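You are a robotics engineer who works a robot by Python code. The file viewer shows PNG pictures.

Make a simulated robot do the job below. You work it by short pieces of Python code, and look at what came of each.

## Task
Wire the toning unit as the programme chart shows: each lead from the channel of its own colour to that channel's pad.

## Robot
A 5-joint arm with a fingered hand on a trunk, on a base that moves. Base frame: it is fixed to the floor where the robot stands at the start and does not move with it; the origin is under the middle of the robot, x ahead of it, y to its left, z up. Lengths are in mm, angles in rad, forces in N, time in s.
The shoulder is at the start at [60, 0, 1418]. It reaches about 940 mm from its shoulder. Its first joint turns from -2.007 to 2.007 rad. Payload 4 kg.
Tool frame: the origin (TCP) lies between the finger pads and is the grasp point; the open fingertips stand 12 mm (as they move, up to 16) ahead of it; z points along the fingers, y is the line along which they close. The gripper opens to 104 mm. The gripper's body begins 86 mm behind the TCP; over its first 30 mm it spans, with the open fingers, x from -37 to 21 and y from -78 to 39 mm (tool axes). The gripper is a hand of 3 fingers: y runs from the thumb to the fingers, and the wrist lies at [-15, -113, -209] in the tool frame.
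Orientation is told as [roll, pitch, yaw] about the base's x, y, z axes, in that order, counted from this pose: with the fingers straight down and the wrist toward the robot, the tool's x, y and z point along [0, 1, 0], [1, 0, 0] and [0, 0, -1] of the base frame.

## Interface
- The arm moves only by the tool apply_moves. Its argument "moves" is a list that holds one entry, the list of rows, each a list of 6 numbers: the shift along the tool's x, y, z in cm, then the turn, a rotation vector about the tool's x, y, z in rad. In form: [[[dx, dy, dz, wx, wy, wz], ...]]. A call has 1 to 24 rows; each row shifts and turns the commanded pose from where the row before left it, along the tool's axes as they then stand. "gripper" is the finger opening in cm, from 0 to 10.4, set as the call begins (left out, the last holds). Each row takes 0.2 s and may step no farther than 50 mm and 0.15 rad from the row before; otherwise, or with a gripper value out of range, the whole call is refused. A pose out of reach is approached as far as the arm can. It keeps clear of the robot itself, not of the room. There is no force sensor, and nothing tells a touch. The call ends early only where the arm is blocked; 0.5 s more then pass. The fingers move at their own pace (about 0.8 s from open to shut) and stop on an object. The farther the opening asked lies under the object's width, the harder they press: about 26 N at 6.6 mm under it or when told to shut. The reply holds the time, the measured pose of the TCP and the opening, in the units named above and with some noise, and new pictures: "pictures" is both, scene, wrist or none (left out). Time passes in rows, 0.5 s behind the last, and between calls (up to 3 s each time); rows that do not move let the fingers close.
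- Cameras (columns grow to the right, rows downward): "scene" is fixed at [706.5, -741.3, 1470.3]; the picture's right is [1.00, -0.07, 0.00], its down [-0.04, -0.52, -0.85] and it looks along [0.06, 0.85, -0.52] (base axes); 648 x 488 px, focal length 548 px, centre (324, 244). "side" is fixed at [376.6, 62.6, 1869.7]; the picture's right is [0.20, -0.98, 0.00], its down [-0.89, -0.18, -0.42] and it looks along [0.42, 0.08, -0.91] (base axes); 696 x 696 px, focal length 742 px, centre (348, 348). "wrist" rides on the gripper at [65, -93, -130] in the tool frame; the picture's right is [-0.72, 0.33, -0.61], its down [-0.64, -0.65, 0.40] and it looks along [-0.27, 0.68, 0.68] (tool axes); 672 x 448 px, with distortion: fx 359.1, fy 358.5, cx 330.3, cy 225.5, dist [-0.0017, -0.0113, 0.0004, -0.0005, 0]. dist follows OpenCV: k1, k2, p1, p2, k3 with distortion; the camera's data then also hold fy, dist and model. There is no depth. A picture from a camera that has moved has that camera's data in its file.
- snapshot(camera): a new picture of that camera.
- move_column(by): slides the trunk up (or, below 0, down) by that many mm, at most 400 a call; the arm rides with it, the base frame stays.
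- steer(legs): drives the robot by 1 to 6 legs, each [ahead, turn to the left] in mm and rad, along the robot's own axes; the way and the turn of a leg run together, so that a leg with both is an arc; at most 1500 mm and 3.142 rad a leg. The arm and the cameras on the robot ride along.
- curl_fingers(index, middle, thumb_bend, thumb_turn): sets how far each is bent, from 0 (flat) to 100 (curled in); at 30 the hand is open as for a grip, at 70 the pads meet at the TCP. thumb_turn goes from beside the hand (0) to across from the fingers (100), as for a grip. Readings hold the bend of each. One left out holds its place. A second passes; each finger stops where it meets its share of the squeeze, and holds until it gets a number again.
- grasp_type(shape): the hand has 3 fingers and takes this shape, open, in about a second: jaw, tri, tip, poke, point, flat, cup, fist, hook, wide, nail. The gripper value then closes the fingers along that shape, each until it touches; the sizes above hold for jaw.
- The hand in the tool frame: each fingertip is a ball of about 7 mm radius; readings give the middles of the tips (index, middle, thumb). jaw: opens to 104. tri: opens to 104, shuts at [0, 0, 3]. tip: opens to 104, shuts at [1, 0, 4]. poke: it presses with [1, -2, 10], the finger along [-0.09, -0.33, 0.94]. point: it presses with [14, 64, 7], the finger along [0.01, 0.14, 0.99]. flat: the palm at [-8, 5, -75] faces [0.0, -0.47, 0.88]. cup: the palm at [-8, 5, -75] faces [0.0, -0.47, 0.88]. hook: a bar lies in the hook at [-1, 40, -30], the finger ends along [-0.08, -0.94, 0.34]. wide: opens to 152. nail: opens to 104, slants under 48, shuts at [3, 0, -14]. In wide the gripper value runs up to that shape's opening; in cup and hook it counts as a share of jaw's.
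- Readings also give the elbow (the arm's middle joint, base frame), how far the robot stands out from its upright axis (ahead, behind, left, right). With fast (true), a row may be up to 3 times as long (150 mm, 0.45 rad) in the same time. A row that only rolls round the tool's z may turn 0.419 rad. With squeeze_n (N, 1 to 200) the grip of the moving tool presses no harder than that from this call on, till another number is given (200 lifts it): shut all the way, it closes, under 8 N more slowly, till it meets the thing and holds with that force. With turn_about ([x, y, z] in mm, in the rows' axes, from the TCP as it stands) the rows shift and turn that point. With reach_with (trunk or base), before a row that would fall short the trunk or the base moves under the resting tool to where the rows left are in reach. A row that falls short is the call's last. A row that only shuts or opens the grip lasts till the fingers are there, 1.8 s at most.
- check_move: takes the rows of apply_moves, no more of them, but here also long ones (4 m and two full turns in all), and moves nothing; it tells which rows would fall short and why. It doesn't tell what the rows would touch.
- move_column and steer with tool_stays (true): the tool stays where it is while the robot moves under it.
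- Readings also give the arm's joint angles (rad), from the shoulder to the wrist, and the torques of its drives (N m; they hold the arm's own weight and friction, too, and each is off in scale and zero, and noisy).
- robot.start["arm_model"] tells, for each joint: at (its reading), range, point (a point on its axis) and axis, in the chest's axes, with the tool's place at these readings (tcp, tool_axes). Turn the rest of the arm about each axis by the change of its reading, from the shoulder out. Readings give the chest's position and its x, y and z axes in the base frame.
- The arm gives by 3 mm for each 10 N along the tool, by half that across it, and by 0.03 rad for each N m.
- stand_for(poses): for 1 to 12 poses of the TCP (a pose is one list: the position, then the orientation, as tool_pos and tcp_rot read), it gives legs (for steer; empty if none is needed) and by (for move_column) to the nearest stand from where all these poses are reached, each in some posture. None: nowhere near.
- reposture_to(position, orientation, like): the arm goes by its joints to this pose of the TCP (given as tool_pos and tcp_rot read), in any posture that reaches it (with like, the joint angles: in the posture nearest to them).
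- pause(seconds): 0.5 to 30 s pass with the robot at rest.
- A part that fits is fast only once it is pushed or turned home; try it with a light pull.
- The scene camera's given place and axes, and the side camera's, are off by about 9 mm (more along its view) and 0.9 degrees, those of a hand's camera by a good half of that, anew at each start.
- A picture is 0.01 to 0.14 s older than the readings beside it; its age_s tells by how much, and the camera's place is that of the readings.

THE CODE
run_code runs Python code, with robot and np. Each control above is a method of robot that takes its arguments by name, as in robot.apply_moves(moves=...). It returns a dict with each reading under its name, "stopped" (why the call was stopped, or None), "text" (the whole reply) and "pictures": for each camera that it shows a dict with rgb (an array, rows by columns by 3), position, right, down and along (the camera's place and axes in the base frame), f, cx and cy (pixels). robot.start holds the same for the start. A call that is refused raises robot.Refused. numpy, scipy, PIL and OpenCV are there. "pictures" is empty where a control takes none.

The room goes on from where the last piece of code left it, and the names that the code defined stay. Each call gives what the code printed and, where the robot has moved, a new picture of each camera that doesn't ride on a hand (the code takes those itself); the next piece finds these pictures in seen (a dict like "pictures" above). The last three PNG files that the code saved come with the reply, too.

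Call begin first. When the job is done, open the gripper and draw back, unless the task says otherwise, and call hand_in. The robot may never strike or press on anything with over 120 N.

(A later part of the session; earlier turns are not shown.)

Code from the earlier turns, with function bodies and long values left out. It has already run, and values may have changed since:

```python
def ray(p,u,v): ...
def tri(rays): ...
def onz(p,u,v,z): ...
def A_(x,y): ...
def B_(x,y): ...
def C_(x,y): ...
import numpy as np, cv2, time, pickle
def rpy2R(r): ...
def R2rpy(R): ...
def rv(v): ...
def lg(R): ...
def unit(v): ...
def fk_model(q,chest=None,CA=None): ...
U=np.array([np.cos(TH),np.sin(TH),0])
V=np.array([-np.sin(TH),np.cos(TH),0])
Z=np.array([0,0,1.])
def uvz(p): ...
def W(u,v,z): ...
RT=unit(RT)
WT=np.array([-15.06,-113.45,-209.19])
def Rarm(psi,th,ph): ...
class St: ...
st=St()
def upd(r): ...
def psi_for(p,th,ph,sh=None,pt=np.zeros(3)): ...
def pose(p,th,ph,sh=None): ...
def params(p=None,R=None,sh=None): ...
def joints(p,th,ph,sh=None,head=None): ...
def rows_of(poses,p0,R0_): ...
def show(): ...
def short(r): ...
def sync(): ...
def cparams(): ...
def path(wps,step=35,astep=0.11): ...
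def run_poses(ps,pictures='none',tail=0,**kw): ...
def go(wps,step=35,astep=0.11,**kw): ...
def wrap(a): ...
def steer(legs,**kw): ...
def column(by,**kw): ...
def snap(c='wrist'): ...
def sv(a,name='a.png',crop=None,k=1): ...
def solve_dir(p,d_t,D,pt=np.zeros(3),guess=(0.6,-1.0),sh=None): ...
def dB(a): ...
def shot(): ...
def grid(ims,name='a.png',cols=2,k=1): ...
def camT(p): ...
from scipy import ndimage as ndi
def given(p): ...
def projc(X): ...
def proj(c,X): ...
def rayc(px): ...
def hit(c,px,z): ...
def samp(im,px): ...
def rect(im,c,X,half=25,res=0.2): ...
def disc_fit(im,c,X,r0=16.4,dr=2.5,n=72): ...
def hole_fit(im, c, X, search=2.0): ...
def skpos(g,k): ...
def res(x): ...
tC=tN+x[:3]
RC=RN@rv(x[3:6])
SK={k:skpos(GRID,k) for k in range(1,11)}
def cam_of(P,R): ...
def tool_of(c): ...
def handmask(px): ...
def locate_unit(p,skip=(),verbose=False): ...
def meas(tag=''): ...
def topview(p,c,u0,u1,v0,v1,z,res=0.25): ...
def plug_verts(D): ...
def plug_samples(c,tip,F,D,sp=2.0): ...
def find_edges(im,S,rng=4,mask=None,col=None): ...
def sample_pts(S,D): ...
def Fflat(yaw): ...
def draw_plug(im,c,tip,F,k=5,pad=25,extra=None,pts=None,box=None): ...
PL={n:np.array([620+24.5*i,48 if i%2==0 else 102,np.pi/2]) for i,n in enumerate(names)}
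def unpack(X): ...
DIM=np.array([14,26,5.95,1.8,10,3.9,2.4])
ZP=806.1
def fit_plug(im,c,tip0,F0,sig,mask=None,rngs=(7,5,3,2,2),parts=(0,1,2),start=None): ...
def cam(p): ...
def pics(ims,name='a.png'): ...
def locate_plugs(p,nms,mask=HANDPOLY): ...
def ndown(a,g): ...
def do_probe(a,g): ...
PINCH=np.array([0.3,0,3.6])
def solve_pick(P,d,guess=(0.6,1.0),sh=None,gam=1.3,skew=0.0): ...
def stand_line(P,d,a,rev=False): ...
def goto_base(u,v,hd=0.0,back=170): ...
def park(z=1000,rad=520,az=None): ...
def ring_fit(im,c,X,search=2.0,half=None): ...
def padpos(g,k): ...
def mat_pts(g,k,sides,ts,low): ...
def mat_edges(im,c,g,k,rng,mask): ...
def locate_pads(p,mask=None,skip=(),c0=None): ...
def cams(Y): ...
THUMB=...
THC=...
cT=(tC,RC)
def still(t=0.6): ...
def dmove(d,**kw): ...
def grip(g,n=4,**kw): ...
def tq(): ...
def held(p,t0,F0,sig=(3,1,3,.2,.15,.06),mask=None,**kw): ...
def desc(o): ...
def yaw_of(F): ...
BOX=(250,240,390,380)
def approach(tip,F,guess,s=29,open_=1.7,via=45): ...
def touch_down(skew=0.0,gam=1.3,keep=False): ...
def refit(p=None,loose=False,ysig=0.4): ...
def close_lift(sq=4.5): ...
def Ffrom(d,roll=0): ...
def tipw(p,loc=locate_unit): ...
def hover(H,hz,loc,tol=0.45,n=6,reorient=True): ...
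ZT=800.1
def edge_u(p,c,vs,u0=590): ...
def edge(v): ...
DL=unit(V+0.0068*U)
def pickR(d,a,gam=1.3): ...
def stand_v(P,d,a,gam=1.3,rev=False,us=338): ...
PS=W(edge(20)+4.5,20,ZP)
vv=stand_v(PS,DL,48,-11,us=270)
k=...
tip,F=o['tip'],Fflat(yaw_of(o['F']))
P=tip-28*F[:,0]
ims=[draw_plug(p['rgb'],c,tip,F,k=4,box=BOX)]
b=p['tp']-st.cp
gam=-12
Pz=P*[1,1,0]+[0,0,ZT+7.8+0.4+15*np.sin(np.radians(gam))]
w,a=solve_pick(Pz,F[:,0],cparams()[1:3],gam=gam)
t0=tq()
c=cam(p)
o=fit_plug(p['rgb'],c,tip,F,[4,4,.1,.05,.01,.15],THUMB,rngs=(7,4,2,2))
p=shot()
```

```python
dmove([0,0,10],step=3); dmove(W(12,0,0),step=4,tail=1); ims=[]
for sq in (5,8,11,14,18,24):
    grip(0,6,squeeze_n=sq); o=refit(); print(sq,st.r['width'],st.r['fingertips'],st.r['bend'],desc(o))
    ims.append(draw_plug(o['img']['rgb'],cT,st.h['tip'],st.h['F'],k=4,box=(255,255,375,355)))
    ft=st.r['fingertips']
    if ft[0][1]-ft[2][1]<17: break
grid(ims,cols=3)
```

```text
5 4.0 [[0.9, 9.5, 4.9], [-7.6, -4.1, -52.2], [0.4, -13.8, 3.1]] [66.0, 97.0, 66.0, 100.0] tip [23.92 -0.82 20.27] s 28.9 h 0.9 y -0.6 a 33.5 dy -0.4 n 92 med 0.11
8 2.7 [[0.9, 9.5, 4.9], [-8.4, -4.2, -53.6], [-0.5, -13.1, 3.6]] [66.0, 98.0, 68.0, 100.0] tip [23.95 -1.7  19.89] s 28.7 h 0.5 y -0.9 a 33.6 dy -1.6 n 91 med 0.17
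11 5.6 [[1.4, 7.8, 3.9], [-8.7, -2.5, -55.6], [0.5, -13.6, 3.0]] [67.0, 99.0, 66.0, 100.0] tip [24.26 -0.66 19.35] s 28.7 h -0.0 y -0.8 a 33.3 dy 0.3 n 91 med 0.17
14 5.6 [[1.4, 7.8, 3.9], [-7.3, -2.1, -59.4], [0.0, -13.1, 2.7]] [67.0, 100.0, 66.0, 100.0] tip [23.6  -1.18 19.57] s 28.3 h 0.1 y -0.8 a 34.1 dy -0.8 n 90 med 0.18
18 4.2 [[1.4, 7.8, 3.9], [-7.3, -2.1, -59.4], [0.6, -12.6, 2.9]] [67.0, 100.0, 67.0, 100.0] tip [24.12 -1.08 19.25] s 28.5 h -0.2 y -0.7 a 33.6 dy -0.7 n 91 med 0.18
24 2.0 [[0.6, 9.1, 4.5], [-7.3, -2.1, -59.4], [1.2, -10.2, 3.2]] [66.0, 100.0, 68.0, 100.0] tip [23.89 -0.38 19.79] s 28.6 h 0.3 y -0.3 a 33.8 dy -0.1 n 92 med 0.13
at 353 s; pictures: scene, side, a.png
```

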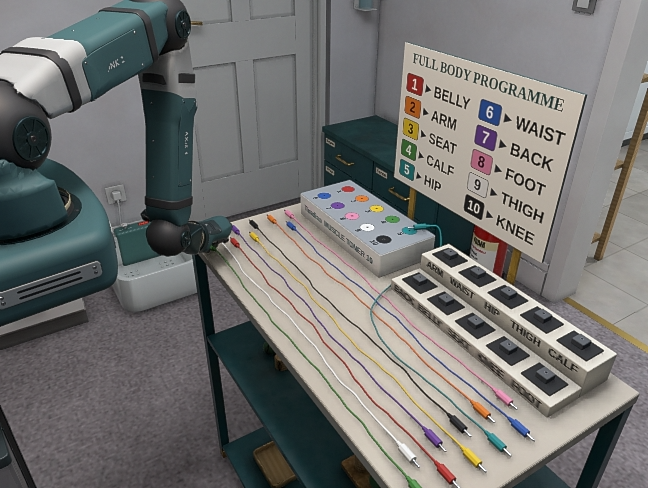

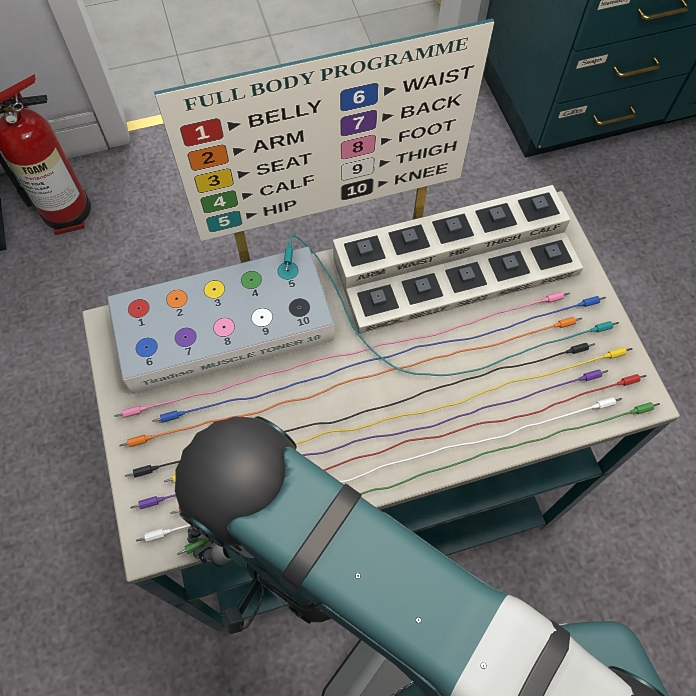

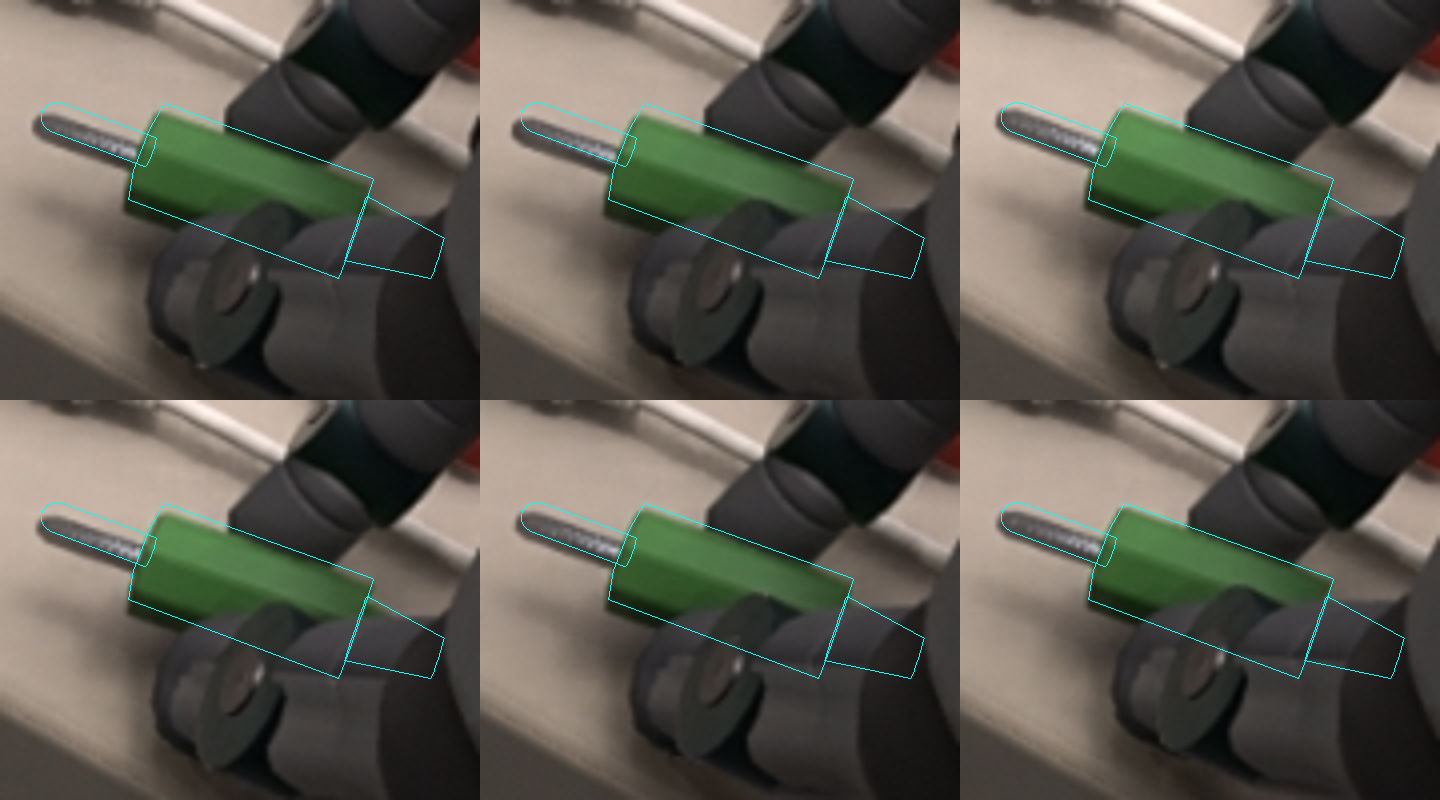

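```python
grip(0,4,squeeze_n=16); o=refit(); st.h=o; print(desc(o))
pu=uvz(st.cp); print(pu)
dmove(W(614-pu[0],20,6),step=8); dmove(W(0,115,0),step=12,tail=1)
dmove(W(20,-60,70),step=14)
w=solve_dir(W(740,-90,905),st.h['F'][:,0],-Z,pt=st.h['tip']); print(np.degrees(w[1:]),joints(*w))
go([w],step=15,astep=0.08)
w=solve_dir(W(885,-130,861+22),st.h['F'][:,0],-Z,pt=st.h['tip'])
go([(w[0]+[0,0,12],w[1],w[2]),w],step=14,tail=3); o=refit(); print(st.r['fingertips'],desc(o))
pics([o['img']['rgb'],draw_plug(o['img']['rgb'],cT,o['tip'],o['F'],k=4,box=BOX,pts=o['pts'])])
```

```text
tip [23.66 -0.86 19.84] s 28.5 h 0.4 y -0.5 a 33.9 dy -0.8 n 91 med 0.13
[613.56  17.61 817.21]
[ 25.93 -67.34] {'q1': np.float64(-0.3891905772991726), 'up': np.float64(-0.5255472110055827), 'el': np.float64(2.0531694643883065), 'wr': np.float64(-1.0750151614695684), 'ph': np.float64(-1.1752907804858495), 'D': np.float64(361.40594849602195), 'rho': np.float64(310.6195527997466)}
[[0.7, 8.6, 4.7], [-7.3, -2.1, -59.4], [0.0, -12.1, 2.9]] tip [23.61 -1.42 19.72] s 28.4 h 0.3 y -0.3 a 34.0 dy -2.3 n 90 med 0.12
at 367 s; pictures: scene, side, a.png
```

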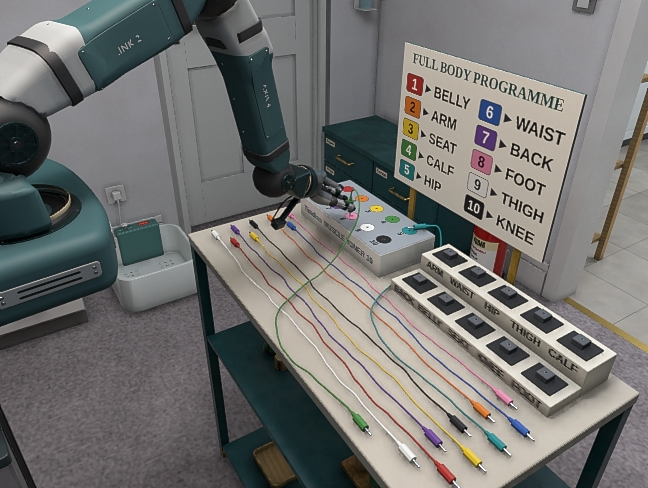

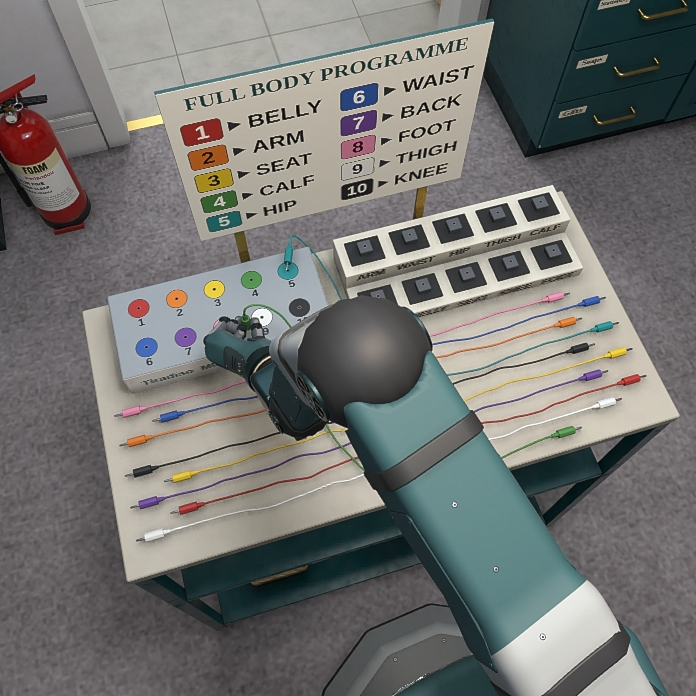

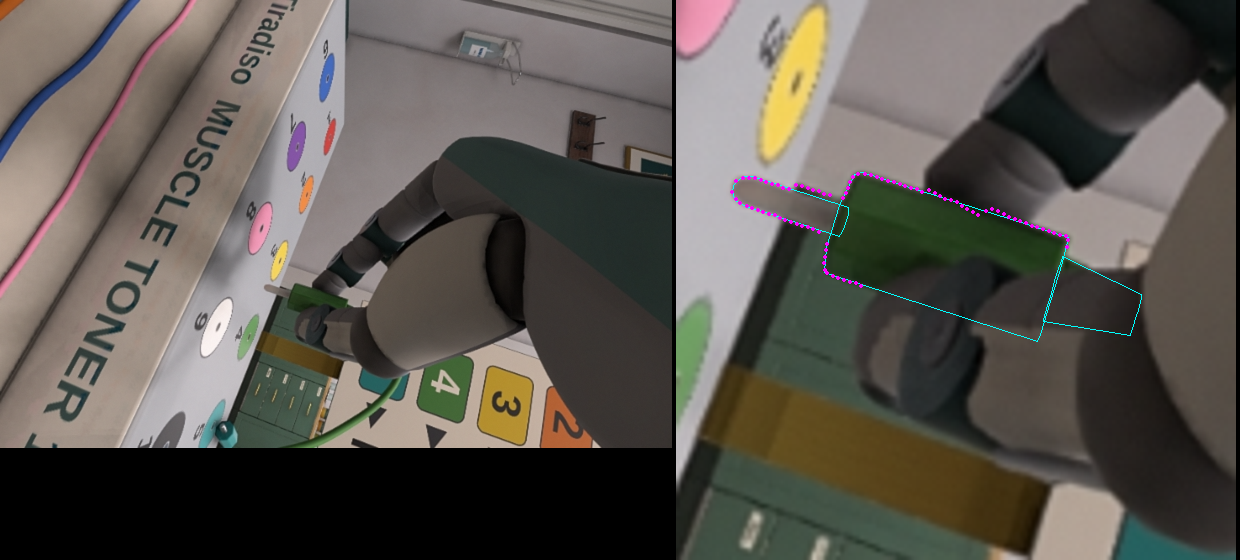

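```python
st.h=o; H=SK[4]+W(0.3,0.1,0)
w=solve_dir(H+[0,0,14],st.h['F'][:,0],-Z,pt=st.h['tip']); b=st.p-st.cp
go([(w[0]-b,w[1],w[2])],step=10,tail=3)
o=refit(); print(desc(o)); p,c=hover(H,3,locate_unit); o=refit(p); print(desc(o))
IB=(245,260,365,340)
def feed(H,loc,depth=14,fmax=0.9,n=25,stp=1.0,smax=1.5,t0=None):
    t0=tq() if t0 is None else t0; st.t0=t0; e=np.zeros(3); h0=st.h; cur=h0; st.ims=[]
    for i in range(n):
        dmove(np.r_[0.5*e[:2],-stp],tail=1); p=shot(); T_,Rt,c,k=tipw(p,loc); dt=tq()-t0; e=H-T_; Pt=tool_of(c)[0]
        cur=fit_plug(p['rgb'],cT,cur['tip'],cur['F'],(2,.4,2,.05,.05,.05),THC,rngs=(4,2,2),parts=(1,))
        sl=Rt@((cur['tip']-20*cur['F'][:,0])-(h0['tip']-20*h0['F'][:,0])); dep=e[2]-sl[2]
        print('%s depth %.1f slip %s tilt %.1f dq %s n%d'%(uvz(-e),dep,uvz(sl),np.degrees(np.arccos(-(Rt@cur['F'][:,0])[2])),dt[1:4],k))
        if i%4==3: st.ims.append(draw_plug(p['rgb'],cT,cur['tip'],cur['F'],k=4,box=IB,extra=proj(c,H)))
        if dt[3]>fmax or dep>depth or np.linalg.norm(sl)>smax: break
    st.ims.append(draw_plug(p['rgb'],cT,cur['tip'],cur['F'],k=4,box=IB,extra=proj(c,H))); st.cur=cur
    return dep
ims=[draw_plug(p['rgb'],cT,st.h['tip'],st.h['F'],k=4,box=IB,extra=proj(c,H))]
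feed(H,locate_unit,fmax=1.6); grid(ims+st.ims,cols=3)
```

```text
tip [23.53 -1.68 19.61] s 28.3 h -0.3 y -0.6 a 35.2 dy -2.2 n 92 med 0.22
 err [ -1.31  -0.   -12.01] 6
 err [0.18 0.57 0.48] 6
 err [-0.33 -0.62  0.26] 6
 err [-0.99  0.21 -0.25] 6
 err [-0.27 -0.65 -0.23] 6
 err [ 0.09  0.03 -0.09] 6
tip [24.   -0.9  20.03] s 28.8 h 0.7 y -0.0 a 33.4 dy -1.8 n 90 med 0.26
[-0.03  0.04  2.04] depth -1.6 slip [ 0.3   0.09 -0.49] tilt 0.6 dq [ 0.39 -0.18 -0.1 ] n6
[-1.33  0.    0.65] depth -0.1 slip [ 0.36  0.13 -0.52] tilt 1.1 dq [-0.27  0.18  0.  ] n6
[-0.38 -0.43  0.39] depth -0.1 slip [ 0.86 -0.6  -0.32] tilt 1.6 dq [-0.33  0.1  -0.05] n6
[-0.52 -0.36 -0.21] depth 0.5 slip [ 0.78 -0.66 -0.3 ] tilt 1.7 dq [-0.26  0.27  0.04] n6
[ 0.36 -0.53 -0.79] depth 0.6 slip [ 0.53 -0.65  0.15] tilt 1.0 dq [1.87 0.72 0.53] n6
[ 0.76  0.44 -0.98] depth 0.3 slip [-1.08 -0.52  0.71] tilt 6.7 dq [3.75 2.38 1.02] n6
[-0.01  0.8  -1.64] depth 0.2 slip [-1.45 -0.64  1.47] tilt 9.5 dq [3.79 2.91 1.36] n6
at 378 s; pictures: scene, side, a.png
```

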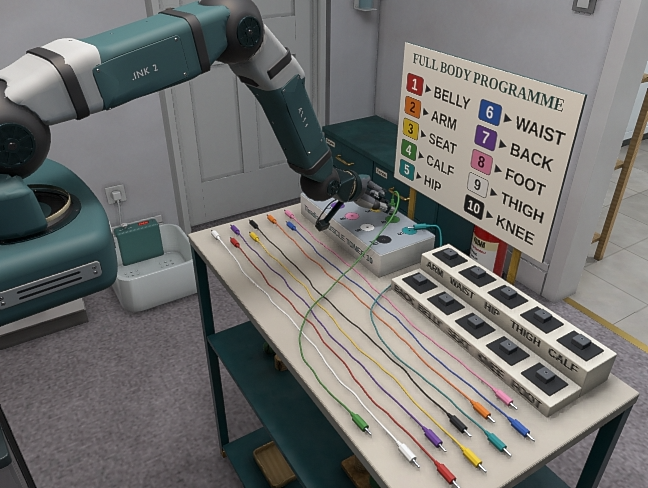

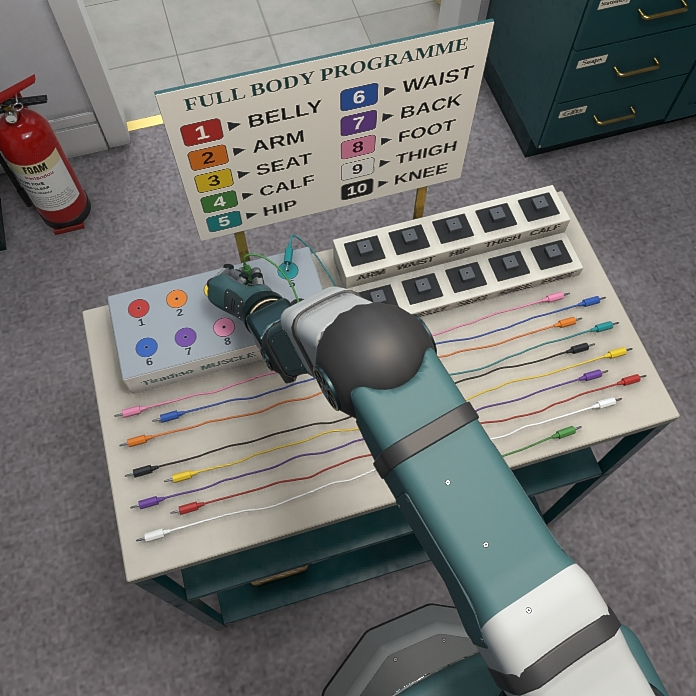

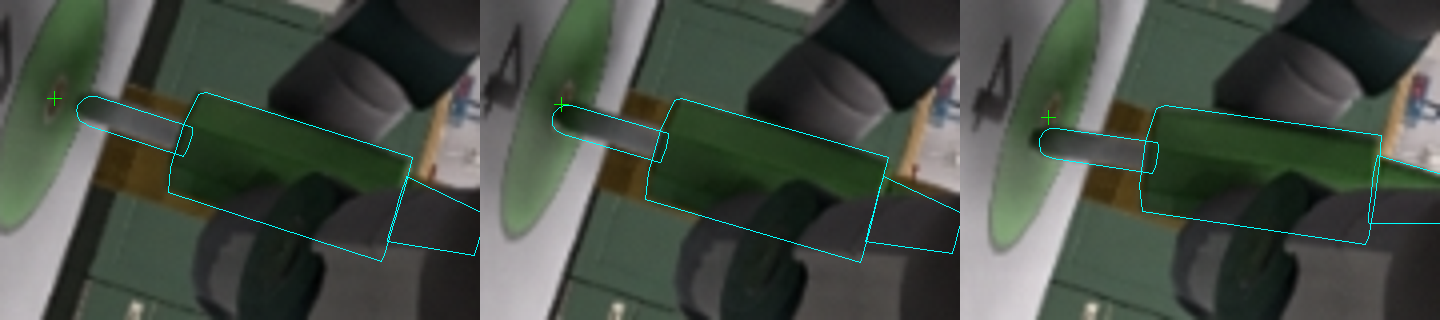

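```python
dmove([0,0,8],step=4,tail=3); st.h=st.cur; o=refit(loose=True); print(desc(o),st.r['fingertips']); st.h=o
def col(by):
    z0=st.chest[2]; r=upd(robot.move_column(by=float(by))); st.cp=st.cp+[0,0,by]; return r
def rep(tag):
    p=shot(); T_,Rt,c,k=tipw(p); o=refit(p); print(tag,uvz(T_-H),projc((o['tip']-tC)@RC)[0],'chest',st.chest[2],st.r['time_s'],uvz(tool_of(c)[0]-st.cp)); return p
rep('start')
for by in (3,-1,-1,-0.5,-0.5,2): col(by); p=rep('col %.1f'%by)
grip(0,2); rep('zero rows'); still(2); rep('pause'); still(2); p=rep('pause')
pics([draw_plug(p['rgb'],cT,st.h['tip'],st.h['F'],k=7,box=IB)])
```

```text
tip [19.61  2.72 22.09] s 26.7 h -3.2 y -0.2 a 50.6 dy 6.2 n 68 med 1.05 [[0.8, 8.8, 4.6], [-7.3, -2.1, -59.4], [3.3, -11.7, 3.5]]
start [5.08 2.21 6.23] [272.2  286.49] chest 1248.1 379.4 [-0.86  1.98  0.93]
col 3.0 [5.11 2.43 8.92] [267.77 279.77] chest 1248.1 380.2 [-0.83  2.2   0.63]
col -1.0 [5.27 2.53 7.93] [269.31 281.43] chest 1248.1 381.0 [-0.67  2.28  0.64]
col -1.0 [5.11 2.5  7.86] [265.24 286.16] chest 1248.1 381.4 [-0.83  2.24  1.56]
col -0.5 [5.43 2.76 6.74] [265.62 286.47] chest 1248.1 381.9 [-0.52  2.49  0.94]
col -0.5 [5.34 2.76 6.7 ] [265.65 286.52] chest 1248.1 382.4 [-0.6   2.49  1.41]
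col 2.0 [5.33 2.78 8.56] [265.17 286.42] chest 1248.1 383.1 [-0.6   2.53  1.27]
zero rows [5.24 2.77 8.54] [265.25 286.44] chest 1248.1 383.5 [-0.69  2.52  1.25]
pause [5.27 2.78 8.54] [265.12 284.81] chest 1248.1 385.5 [-0.66  2.52  1.25]
pause [5.32 2.79 8.51] [264.77 286.22] chest 1248.1 387.5 [-0.61  2.53  1.22]
at 388 s; pictures: scene, side, a.png
```

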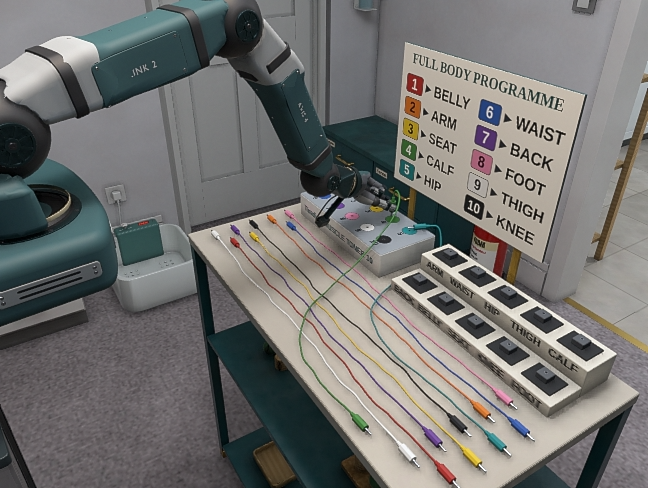

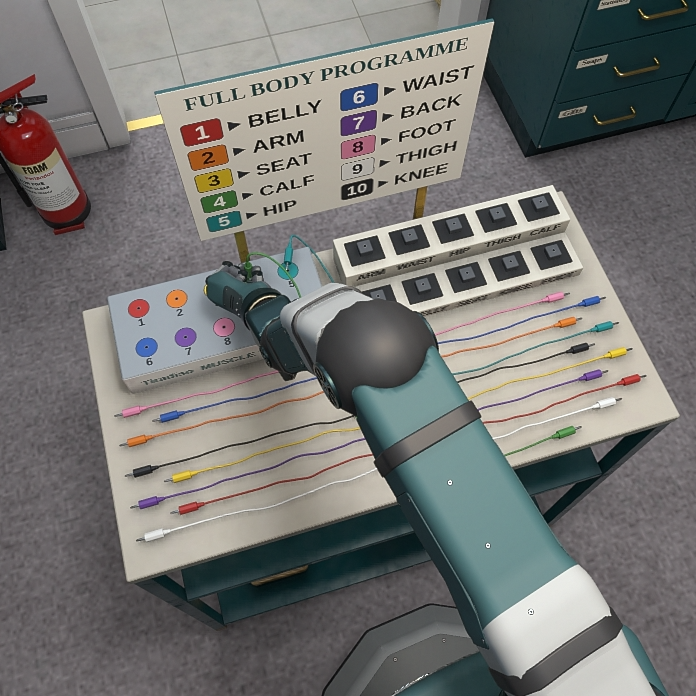

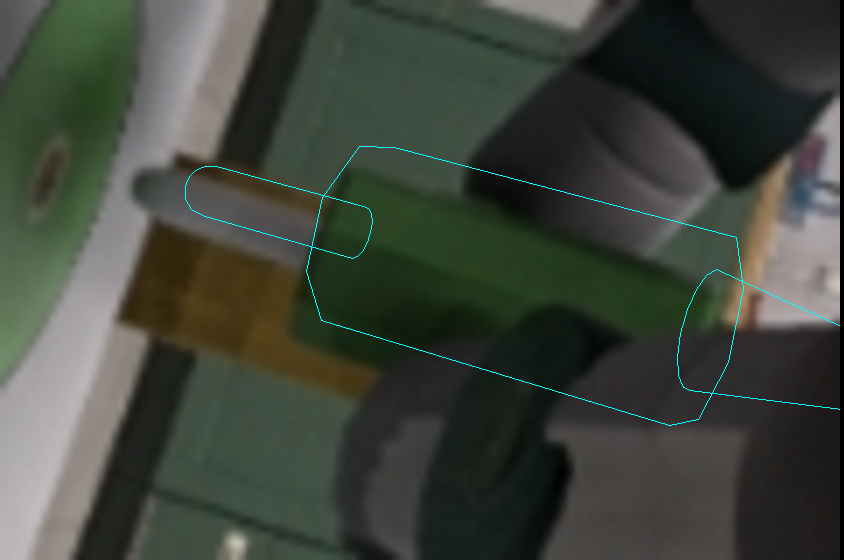

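```python
lib15 = r'''
def Ffrom(d,roll=0):
    d=unit(d); y=unit(np.array([0,-1,0.])-d*(-d[1])); return np.array([d,y,np.cross(d,y)]).T@rv([roll,0,0])
def col(by):
    r=upd(robot.move_column(by=float(by))); st.cp=st.cp+[0,0,by]; return r
def tipw(p,loc):
    c,n,e=loc(p); Pt,Rt=tool_of(c); return Pt+Rt@st.h['tip'],Rt,c,n
def track(p,h=None,parts=(0,1),rngs=(3,2,1.5)):
    h=st.h if h is None else h
    o=fit_plug(p['rgb'],cT,h['tip'],h['F'],(1.0,.5,.6,.03,.02,.03),THC,rngs=rngs,parts=parts)
    # keep the depth along the view of the reference
    r=unit(h['tip']-tC); o['tip']=o['tip']-r*((o['tip']-h['tip'])@r); o['img']=p
    return o
def tpx(o): return projc((o['tip']-tC)@RC)[0]
def hover(H,hz,loc,tol=0.35,n=10):
    for i in range(n):
        p=shot(); c,k,_=loc(p); Pt,Rt=tool_of(c); o=track(p); T_=Pt+Rt@o['tip']; e=H+[0,0,hz]-T_
        print(' err',uvz(e),k,tpx(o),round(o['med'],2))
        if np.linalg.norm(e[:2])<tol and abs(e[2])<1.3: st.now=o; return p,c,-e[2]+hz
        dmove(e*(1 if np.linalg.norm(e)>1.5 else 0.7),step=6,tail=2)
    st.now=o; return p,c,None
IB=(245,260,365,340)
def feed(H,loc,steps,fmax=1.0,smax=1.8,depth=14.0,first=True):
    if first: st.t0=tq(); st.cur=st.now; st.ims=[]
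    h0=st.now; cur=st.cur
    for i,s in enumerate(steps):
        col(-s); p=shot(); c,k,_=loc(p); Pt,Rt=tool_of(c); e=H-(Pt+Rt@h0['tip']); dt=tq()-st.t0
        cur=fit_plug(p['rgb'],cT,cur['tip'],cur['F'],(1.5,.4,.6,.03,.02,.03),THC,rngs=(3,2,1.5),parts=(1,))
        sl=Rt@((cur['tip']-20*cur['F'][:,0])-(h0['tip']-20*h0['F'][:,0])); dep=e[2]-sl[2]
        print('%s depth %.1f slip %s tilt %.1f dq %s n%d'%(uvz(-e),dep,uvz(sl),np.degrees(np.arccos(-(Rt@cur['F'][:,0])[2])),dt[1:4],k))
        st.ims.append(draw_plug(p['rgb'],cT,cur['tip'],cur['F'],k=3,box=IB,extra=proj(c,H)))
        if dt[3]>fmax or dep>depth or np.linalg.norm(sl)>smax: break
    st.cur=cur; st.dep=dep; st.force=dt[3]; return dep
'''
exec(lib15); open('lib15.py','w').write(lib15)
a_,dy=np.radians([34,-2.3]); st.h=dict(tip=np.array([23.61,-1.42,19.72]),F=Ffrom([np.cos(a_),np.sin(dy),np.sin(a_)],0.1))
p=shot(); o=track(p,rngs=(4,3,2)); print(desc(o),tpx(o),tpx(st.h)); st.h=o
p,c,hz=hover(H,3,locate_unit)
i0=draw_plug(p['rgb'],cT,st.now['tip'],st.now['F'],k=3,box=IB,extra=proj(c,H))
if hz: feed(H,locate_unit,[hz]+[1.0]*10,fmax=1.2)
grid([i0]+st.ims,cols=4)
```

```text
tip [23.7  -1.33 19.69] s 28.4 h 0.3 y -0.9 a 33.9 dy -0.9 n 90 med 0.22 [263.98 285.91] [264.02 286.18]
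 err [ 0.4  -1.42 -3.37] 6 [264.08 285.95] 0.23
 err [0.43 0.17 0.35] 6 [263.61 285.92] 0.28
 err [-0.02 -0.79  0.65] 6 [263.78 285.91] 0.26
 err [-0.22  0.49  0.75] 6 [263.71 285.92] 0.3
 err [-0.28  0.26 -1.23] 6 [263.82 286.  ] 0.32
 err [ 0.34 -0.46 -0.15] 6 [263.88 285.95] 0.25
 err [ 0.55  0.53 -0.14] 6 [263.32 285.89] 0.3
 err [-0.3   0.43  0.33] 6 [263.1  284.78] 0.24
 err [-0.81 -0.88  0.83] 6 [263.07 284.72] 0.23
 err [-0.22  0.07 -0.31] 6 [263.19 284.78] 0.26
[ 0.2   0.1  -0.12] depth 0.1 slip [ 0.09 -0.02 -0.01] tilt 1.8 dq [0.05 0.96 0.03] n6
[ 0.05  0.14 -0.71] depth 0.6 slip [0.31 0.   0.13] tilt 1.4 dq [1.14 0.81 0.26] n6
[ 0.03  0.39 -1.47] depth 0.6 slip [ 0.28 -0.4   0.9 ] tilt 1.3 dq [1.87 0.98 0.49] n6
[ 0.58 -0.37 -2.34] depth 0.8 slip [ 0.   -1.89  1.54] tilt 8.5 dq [1.04 0.83 0.44] n6
at 397 s; pictures: scene, side, a.png
```

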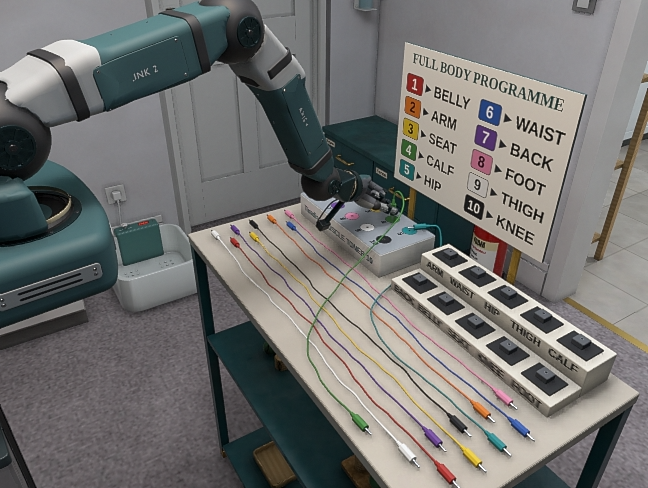

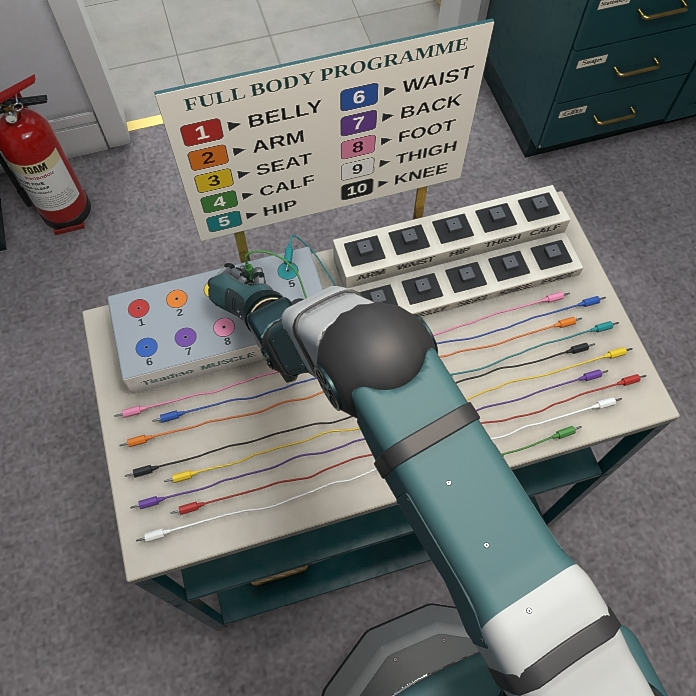

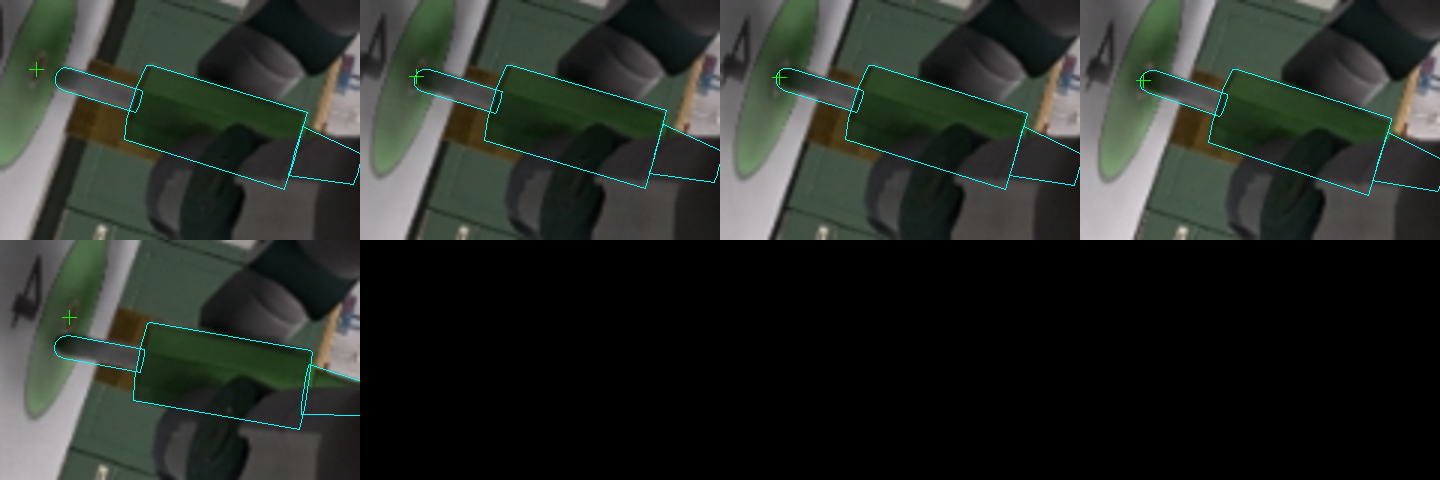

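```python
col(7); still(0.6); print(st.r['fingertips'])
p=shot(); o=track(p,rngs=(5,3,2,2)); print(desc(o),tpx(o))
r_=unit(o['tip']-tC); o['tip']=o['tip']-2.0*r_; st.h=o; print(desc(o))
p,c,hz=hover(H,2.5,locate_unit,tol=0.45)
i0=draw_plug(p['rgb'],cT,st.now['tip'],st.now['F'],k=3,box=IB,extra=proj(c,H))
if hz: feed(H,locate_unit,[hz+0.3]+[1.0]*6,fmax=0.3,smax=0.9)
grid([i0]+st.ims,cols=4)
```

```text
[[1.8, 10.0, 5.1], [-8.0, -1.9, -59.2], [3.6, -12.1, 2.4]]
tip [25.16  1.97 18.11] s 28.8 h -1.4 y -0.7 a 33.1 dy 5.3 n 90 med 0.18 [266.34 277.9 ]
tip [25.62  0.93 16.47] s 28.2 h -3.1 y -1.7 a 33.1 dy 5.3 n 90 med 0.18
 err [ 1.68 -3.6  -1.75] 6 [266.37 277.96] 0.16
 err [ 0.24  0.72 -0.39] 6 [265.84 279.91] 0.22
 err [-0.56  2.63  0.02] 6 [265.11 283.34] 0.29
 err [-0.33 -3.4  -0.41] 6 [268.9  277.78] 0.29
 err [ 0.54  0.23 -0.59] 6 [268.58 279.49] 0.61
 err [0.69 0.08 1.15] 6 [267.5  278.95] 0.62
 err [-0.31  0.26 -0.16] 6 [268.55 278.91] 0.46
[ 0.42 -0.17  0.95] depth -0.6 slip [-0.23 -0.92 -0.37] tilt 4.0 dq [-0.29 -0.12  0.  ] n6
at 403 s; pictures: scene, side, a.png
```

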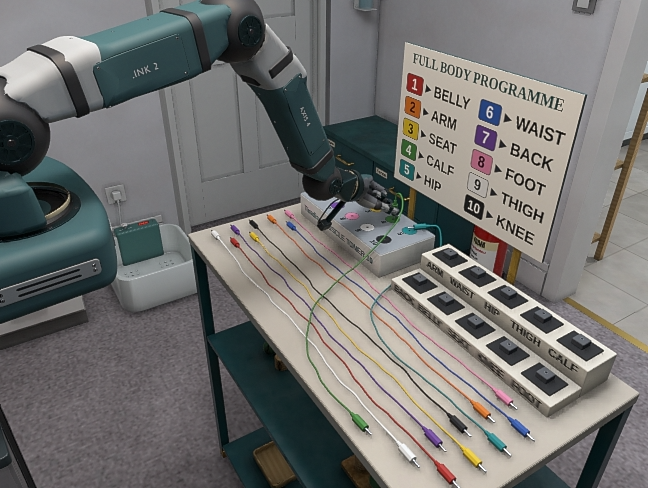

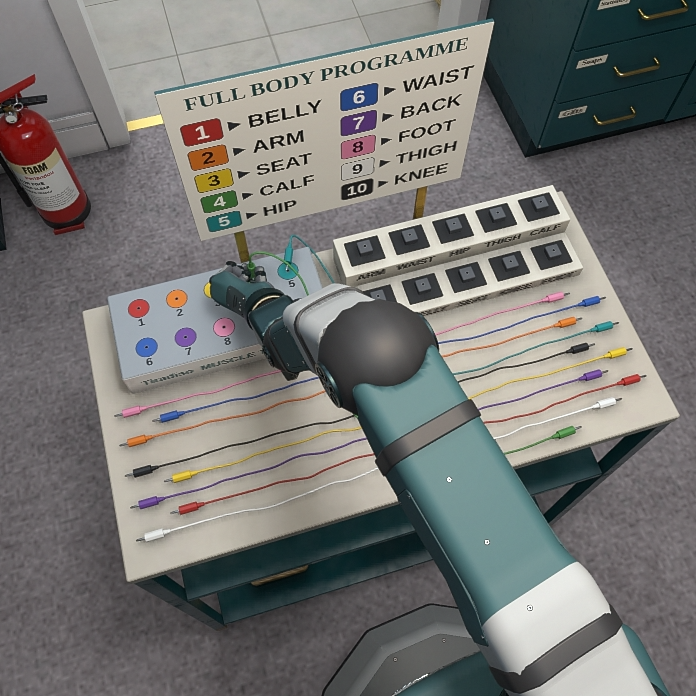

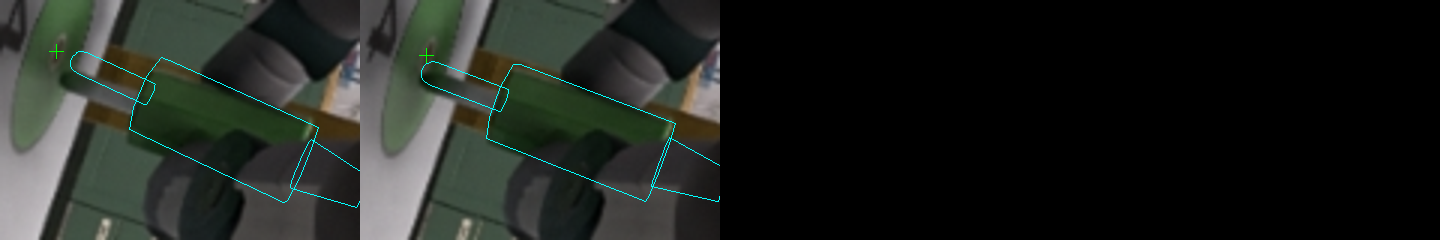

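```python
lib16 = r'''
def grads(im,sg=0.7):
    I=im.astype(float); I=np.sqrt(I+8)*22
    return np.stack([ndi.gaussian_filter(I,(sg,sg,0),order=(0,1,0)),ndi.gaussian_filter(I,(sg,sg,0),order=(1,0,0))],-1)
def coarse(im,c,tip,F,mask,R=7,A=12,parts=(0,1),cap=9,pen=0.004):
    S,_=plug_samples(c,tip,F,DIM,sp=1.5); S=S[np.isin(S[:,0],parts)]
    q=S[:,4:6]; n=S[:,6:8]; ctr=proj(c,tip-28*F[:,0])[0]
    x0,y0=np.maximum(q.min(0)-R-25,0).astype(int); x1,y1=(q.max(0)+R+25).astype(int)
    G=grads(im[y0:y1,x0:x1]); M=np.ones(im.shape[:2],np.uint8); cv2.fillPoly(M,[mask],0); M=M[y0:y1,x0:x1].astype(float)
    keep=np.array([cv2.pointPolygonTest(mask,(float(a),float(b)),True)<-2 for a,b in q]); q=q[keep];n=n[keep]
    g=np.arange(-R,R+.01,0.5); dx,dy=np.meshgrid(g,g); best=(-1e9,)
    Jxx=(G[...,0]**2).sum(-1);Jyy=(G[...,1]**2).sum(-1);Jxy=(G[...,0]*G[...,1]).sum(-1)
    for a in np.radians(np.arange(-A,A+.1,1.0)):
        Rm=np.array([[np.cos(a),-np.sin(a)],[np.sin(a),np.cos(a)]]); qq=(q-ctr)@Rm.T+ctr-[x0,y0]; nn=n@Rm.T
        co=[qq[:,1]+dy[...,None],qq[:,0]+dx[...,None]]; f=lambda J: ndi.map_coordinates(J,co,order=1,mode='nearest')
        xx,yy,xy=f(Jxx),f(Jyy),f(Jxy); gn=np.maximum(xx*nn[:,0]**2+yy*nn[:,1]**2+2*xy*nn[:,0]*nn[:,1],0); gt=np.maximum(xx+yy-gn,0)
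        v=np.sqrt(gn)-np.sqrt(gt); sc=(np.tanh(np.maximum(v,0)/cap)*f(M)).mean(-1)-pen*np.hypot(dx,dy)-pen*0.4*abs(np.degrees(a))
        i=np.unravel_index(sc.argmax(),sc.shape)
        if sc[i]>best[0]: best=(sc[i],dx[i],dy[i],a)
    return best
def track(p,h=None,parts=(0,1),R=5,A=10):
    h=st.h if h is None else h; d=h['F'][:,0]; ctr=h['tip']-28*d
    sc,dx,dy,a=coarse(p['rgb'],cT,h['tip'],h['F'],THC,R,A,parts)
    r=unit(ctr-tC); D=np.linalg.norm(ctr-tC); px=projc((ctr-tC)@RC)[0]+[dx,dy]; c2=tC+D*(RC@rayc(px)[0])
    F=rv(r*a)@h['F']; t=c2+28*F[:,0]
    o=fit_plug(p['rgb'],cT,t,F,(1.0,.5,.6,.03,.015,.02),THC,rngs=(2,1.5),parts=parts)
    r=unit(o['tip']-tC); o['tip']=o['tip']-r*((o['tip']-t)@r); o['img']=p; o['sc']=sc
    return o
'''
exec(lib16); open('lib16.py','w').write(lib16)
col(8); ims=[]
st.h=dict(tip=np.array([23.7,-1.33,19.69])-2*unit(np.array([23.7,-1.33,19.69])-tC),F=Ffrom([np.cos(a_),np.sin(dy),np.sin(a_)],0.1))
for i in range(12):
    still(0.7); p=shot(); t=time.time(); o=track(p); print(tpx(o),desc(o),round(o['sc'],2),np.array(st.r['fingertips'])[[0,2]].ravel(),round(time.time()-t,2))
    if i%3==0: ims.append(draw_plug(p['rgb'],cT,o['tip'],o['F'],k=3,box=IB))
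grid(ims,cols=4)
```

```text
[264.36 285.93] tip [24.04 -2.28 17.94] s 27.7 h -1.6 y -1.6 a 34.4 dy -1.3 n 91 med 0.28 0.9 [  0.6   9.1   5.    0.4 -12.3   3.3] 0.42
[264.35 285.92] tip [24.04 -2.27 17.94] s 27.7 h -1.6 y -1.7 a 34.4 dy -1.3 n 91 med 0.29 0.89 [  0.6   9.1   5.    0.4 -12.3   3.3] 0.38
[264.34 285.94] tip [24.04 -2.28 17.94] s 27.7 h -1.6 y -1.6 a 34.4 dy -1.3 n 91 med 0.29 0.89 [  0.6   9.1   5.    0.4 -12.3   3.3] 0.47
[264.34 285.94] tip [24.04 -2.28 17.94] s 27.7 h -1.6 y -1.6 a 34.4 dy -1.4 n 91 med 0.27 0.89 [  0.6   9.1   5.    0.4 -12.3   3.3] 0.35
[264.32 286.18] tip [23.98 -2.37 17.98] s 27.7 h -1.5 y -1.6 a 34.4 dy -1.7 n 91 med 0.24 0.9 [  0.6   9.1   5.    0.4 -12.3   3.3] 0.49
[264.03 288.99] tip [23.3  -3.45 18.33] s 27.5 h -1.3 y -1.4 a 35.4 dy -4.2 n 89 med 0.28 0.91 [  0.6   9.1   5.    0.4 -12.3   3.3] 0.49
[264.06 288.95] tip [23.3  -3.43 18.32] s 27.5 h -1.3 y -1.5 a 35.4 dy -4.1 n 89 med 0.28 0.91 [  0.6   9.1   5.    0.4 -12.3   3.3] 0.49
[264.01 288.95] tip [23.31 -3.42 18.36] s 27.5 h -1.2 y -1.4 a 35.3 dy -4.3 n 91 med 0.29 0.91 [  0.6   9.1   5.    0.4 -12.3   3.3] 0.36
[263.73 287.46] tip [23.83 -2.93 18.27] s 27.8 h -1.2 y -1.4 a 34.5 dy -3.2 n 91 med 0.24 0.89 [  0.6   9.1   5.    0.4 -12.3   3.3] 0.44
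[263.81 287.5 ] tip [23.79 -2.93 18.25] s 27.8 h -1.4 y -1.5 a 34.9 dy -3.1 n 90 med 0.25 0.9 [  0.6   9.1   5.    0.4 -12.3   3.3] 0.37
[263.83 287.46] tip [23.79 -2.92 18.24] s 27.8 h -1.4 y -1.5 a 34.8 dy -3.0 n 90 med 0.25 0.9 [  0.6   9.1   5.    0.4 -12.3   3.3] 0.36
[263.83 287.44] tip [23.8  -2.91 18.24] s 27.8 h -1.4 y -1.5 a 34.7 dy -3.0 n 90 med 0.25 0.9 [  0.6   9.1   5.    0.4 -12.3   3.3] 0.45
at 412 s; pictures: scene, side, a.png
```

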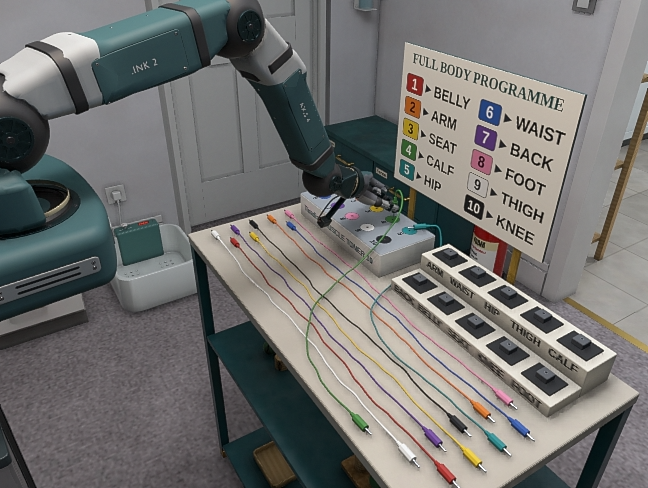

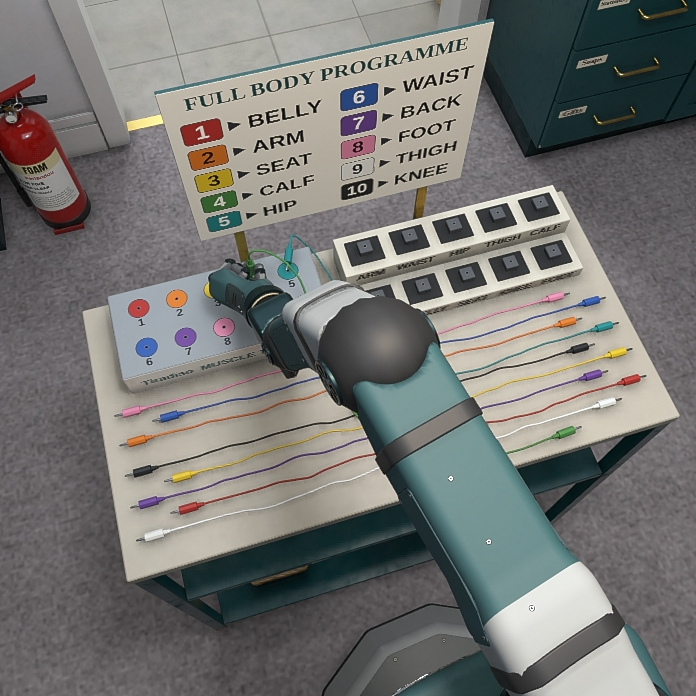

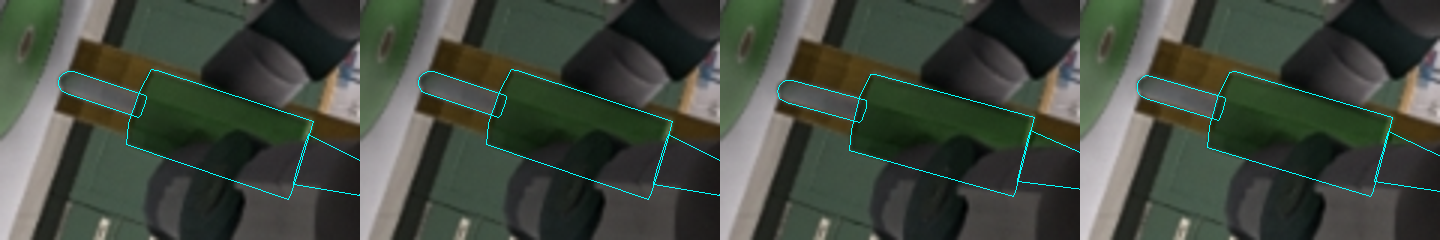

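```python
ims=[]
for sq in (22,200):
    grip(0,4,squeeze_n=sq)
    for i in range(10):
        still(0.7); p=shot(); o=track(p); print(sq,tpx(o),desc(o)[22:],np.array(st.r['fingertips'])[[0,2]].ravel())
        if o['sc']<0.6: break
    ims.append(draw_plug(p['rgb'],cT,o['tip'],o['F'],k=4,box=IB))
grid(ims,cols=2)
```

```text
22 [264.42 285.5 ] ] s 27.8 h -1.7 y -1.2 a 34.4 dy -1.8 n 91 med 0.25 [  0.6   9.1   5.    0.6 -12.    3.5]
22 [264.41 285.52] ] s 27.8 h -1.7 y -1.2 a 34.5 dy -1.9 n 91 med 0.26 [  0.6   9.1   5.    0.6 -12.    3.5]
22 [264.43 285.52] ] s 27.8 h -1.7 y -1.2 a 34.5 dy -1.9 n 91 med 0.27 [  0.6   9.1   5.    0.6 -12.    3.5]
22 [264.44 285.47] ] s 27.8 h -1.7 y -1.2 a 34.4 dy -1.8 n 91 med 0.25 [  0.6   9.1   5.    0.6 -12.    3.5]
22 [264.42 285.52] ] s 27.8 h -1.7 y -1.2 a 34.5 dy -1.9 n 91 med 0.27 [  0.6   9.1   5.    0.6 -12.    3.5]
22 [264.42 285.52] ] s 27.8 h -1.7 y -1.2 a 34.4 dy -1.9 n 91 med 0.24 [  0.6   9.1   5.    0.6 -12.    3.5]
22 [264.43 285.99] ] s 27.7 h -1.6 y -1.1 a 34.5 dy -2.3 n 91 med 0.26 [  0.6   9.1   5.   -0.3 -12.5   2.9]
22 [264.66 288.26] ] s 27.3 h -1.5 y -1.0 a 35.4 dy -4.4 n 89 med 0.29 [  0.9  10.    5.2  -0.3 -11.4   2.9]
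22 [264.68 288.24] ] s 27.3 h -1.5 y -1.0 a 35.3 dy -4.3 n 91 med 0.24 [  0.9  10.    5.2  -0.3 -10.9   2.9]
22 [264.44 287.49] ] s 27.5 h -1.5 y -1.1 a 35.0 dy -3.7 n 90 med 0.27 [  0.9  10.    5.2  -0.3 -10.9   2.9]
200 [263.77 286.28] ] s 28.0 h -1.8 y -0.8 a 35.1 dy -3.4 n 91 med 0.22 [  0.9  10.    5.2   1.3 -11.    2.7]
200 [263.75 286.3 ] ] s 28.0 h -1.8 y -0.8 a 35.1 dy -3.4 n 91 med 0.24 [  0.9  10.    5.2   1.3 -11.    2.7]
200 [263.74 286.28] ] s 28.0 h -1.8 y -0.8 a 35.2 dy -3.4 n 91 med 0.24 [  0.9  10.    5.2   1.3 -11.    2.7]
200 [263.74 286.28] ] s 28.0 h -1.8 y -0.8 a 35.1 dy -3.4 n 91 med 0.24 [  0.9  10.    5.2   1.3 -11.    2.7]
200 [263.77 286.29] ] s 28.0 h -1.8 y -0.8 a 35.1 dy -3.4 n 91 med 0.24 [  0.9  10.    5.2   1.3 -11.    2.7]
200 [263.74 286.27] ] s 28.0 h -1.8 y -0.8 a 35.1 dy -3.4 n 91 med 0.24 [  0.9  10.    5.2   1.3 -11.    2.7]
200 [263.75 286.27] ] s 28.0 h -1.8 y -0.8 a 35.1 dy -3.4 n 91 med 0.26 [  0.9  10.    5.2   1.3 -11.    2.7]
200 [263.75 286.29] ] s 28.0 h -1.8 y -0.8 a 35.1 dy -3.4 n 91 med 0.25 [  0.9  10.    5.2   1.3 -11.    2.7]
200 [263.75 286.27] ] s 28.0 h -1.8 y -0.8 a 35.1 dy -3.4 n 91 med 0.24 [  0.9  10.    5.2   1.3 -11.    2.7]
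200 [263.74 286.28] ] s 28.0 h -1.8 y -0.8 a 35.1 dy -3.4 n 91 med 0.23 [  0.9  10.    5.2   1.3 -11.    2.7]
at 428 s; pictures: scene, side, a.png
```

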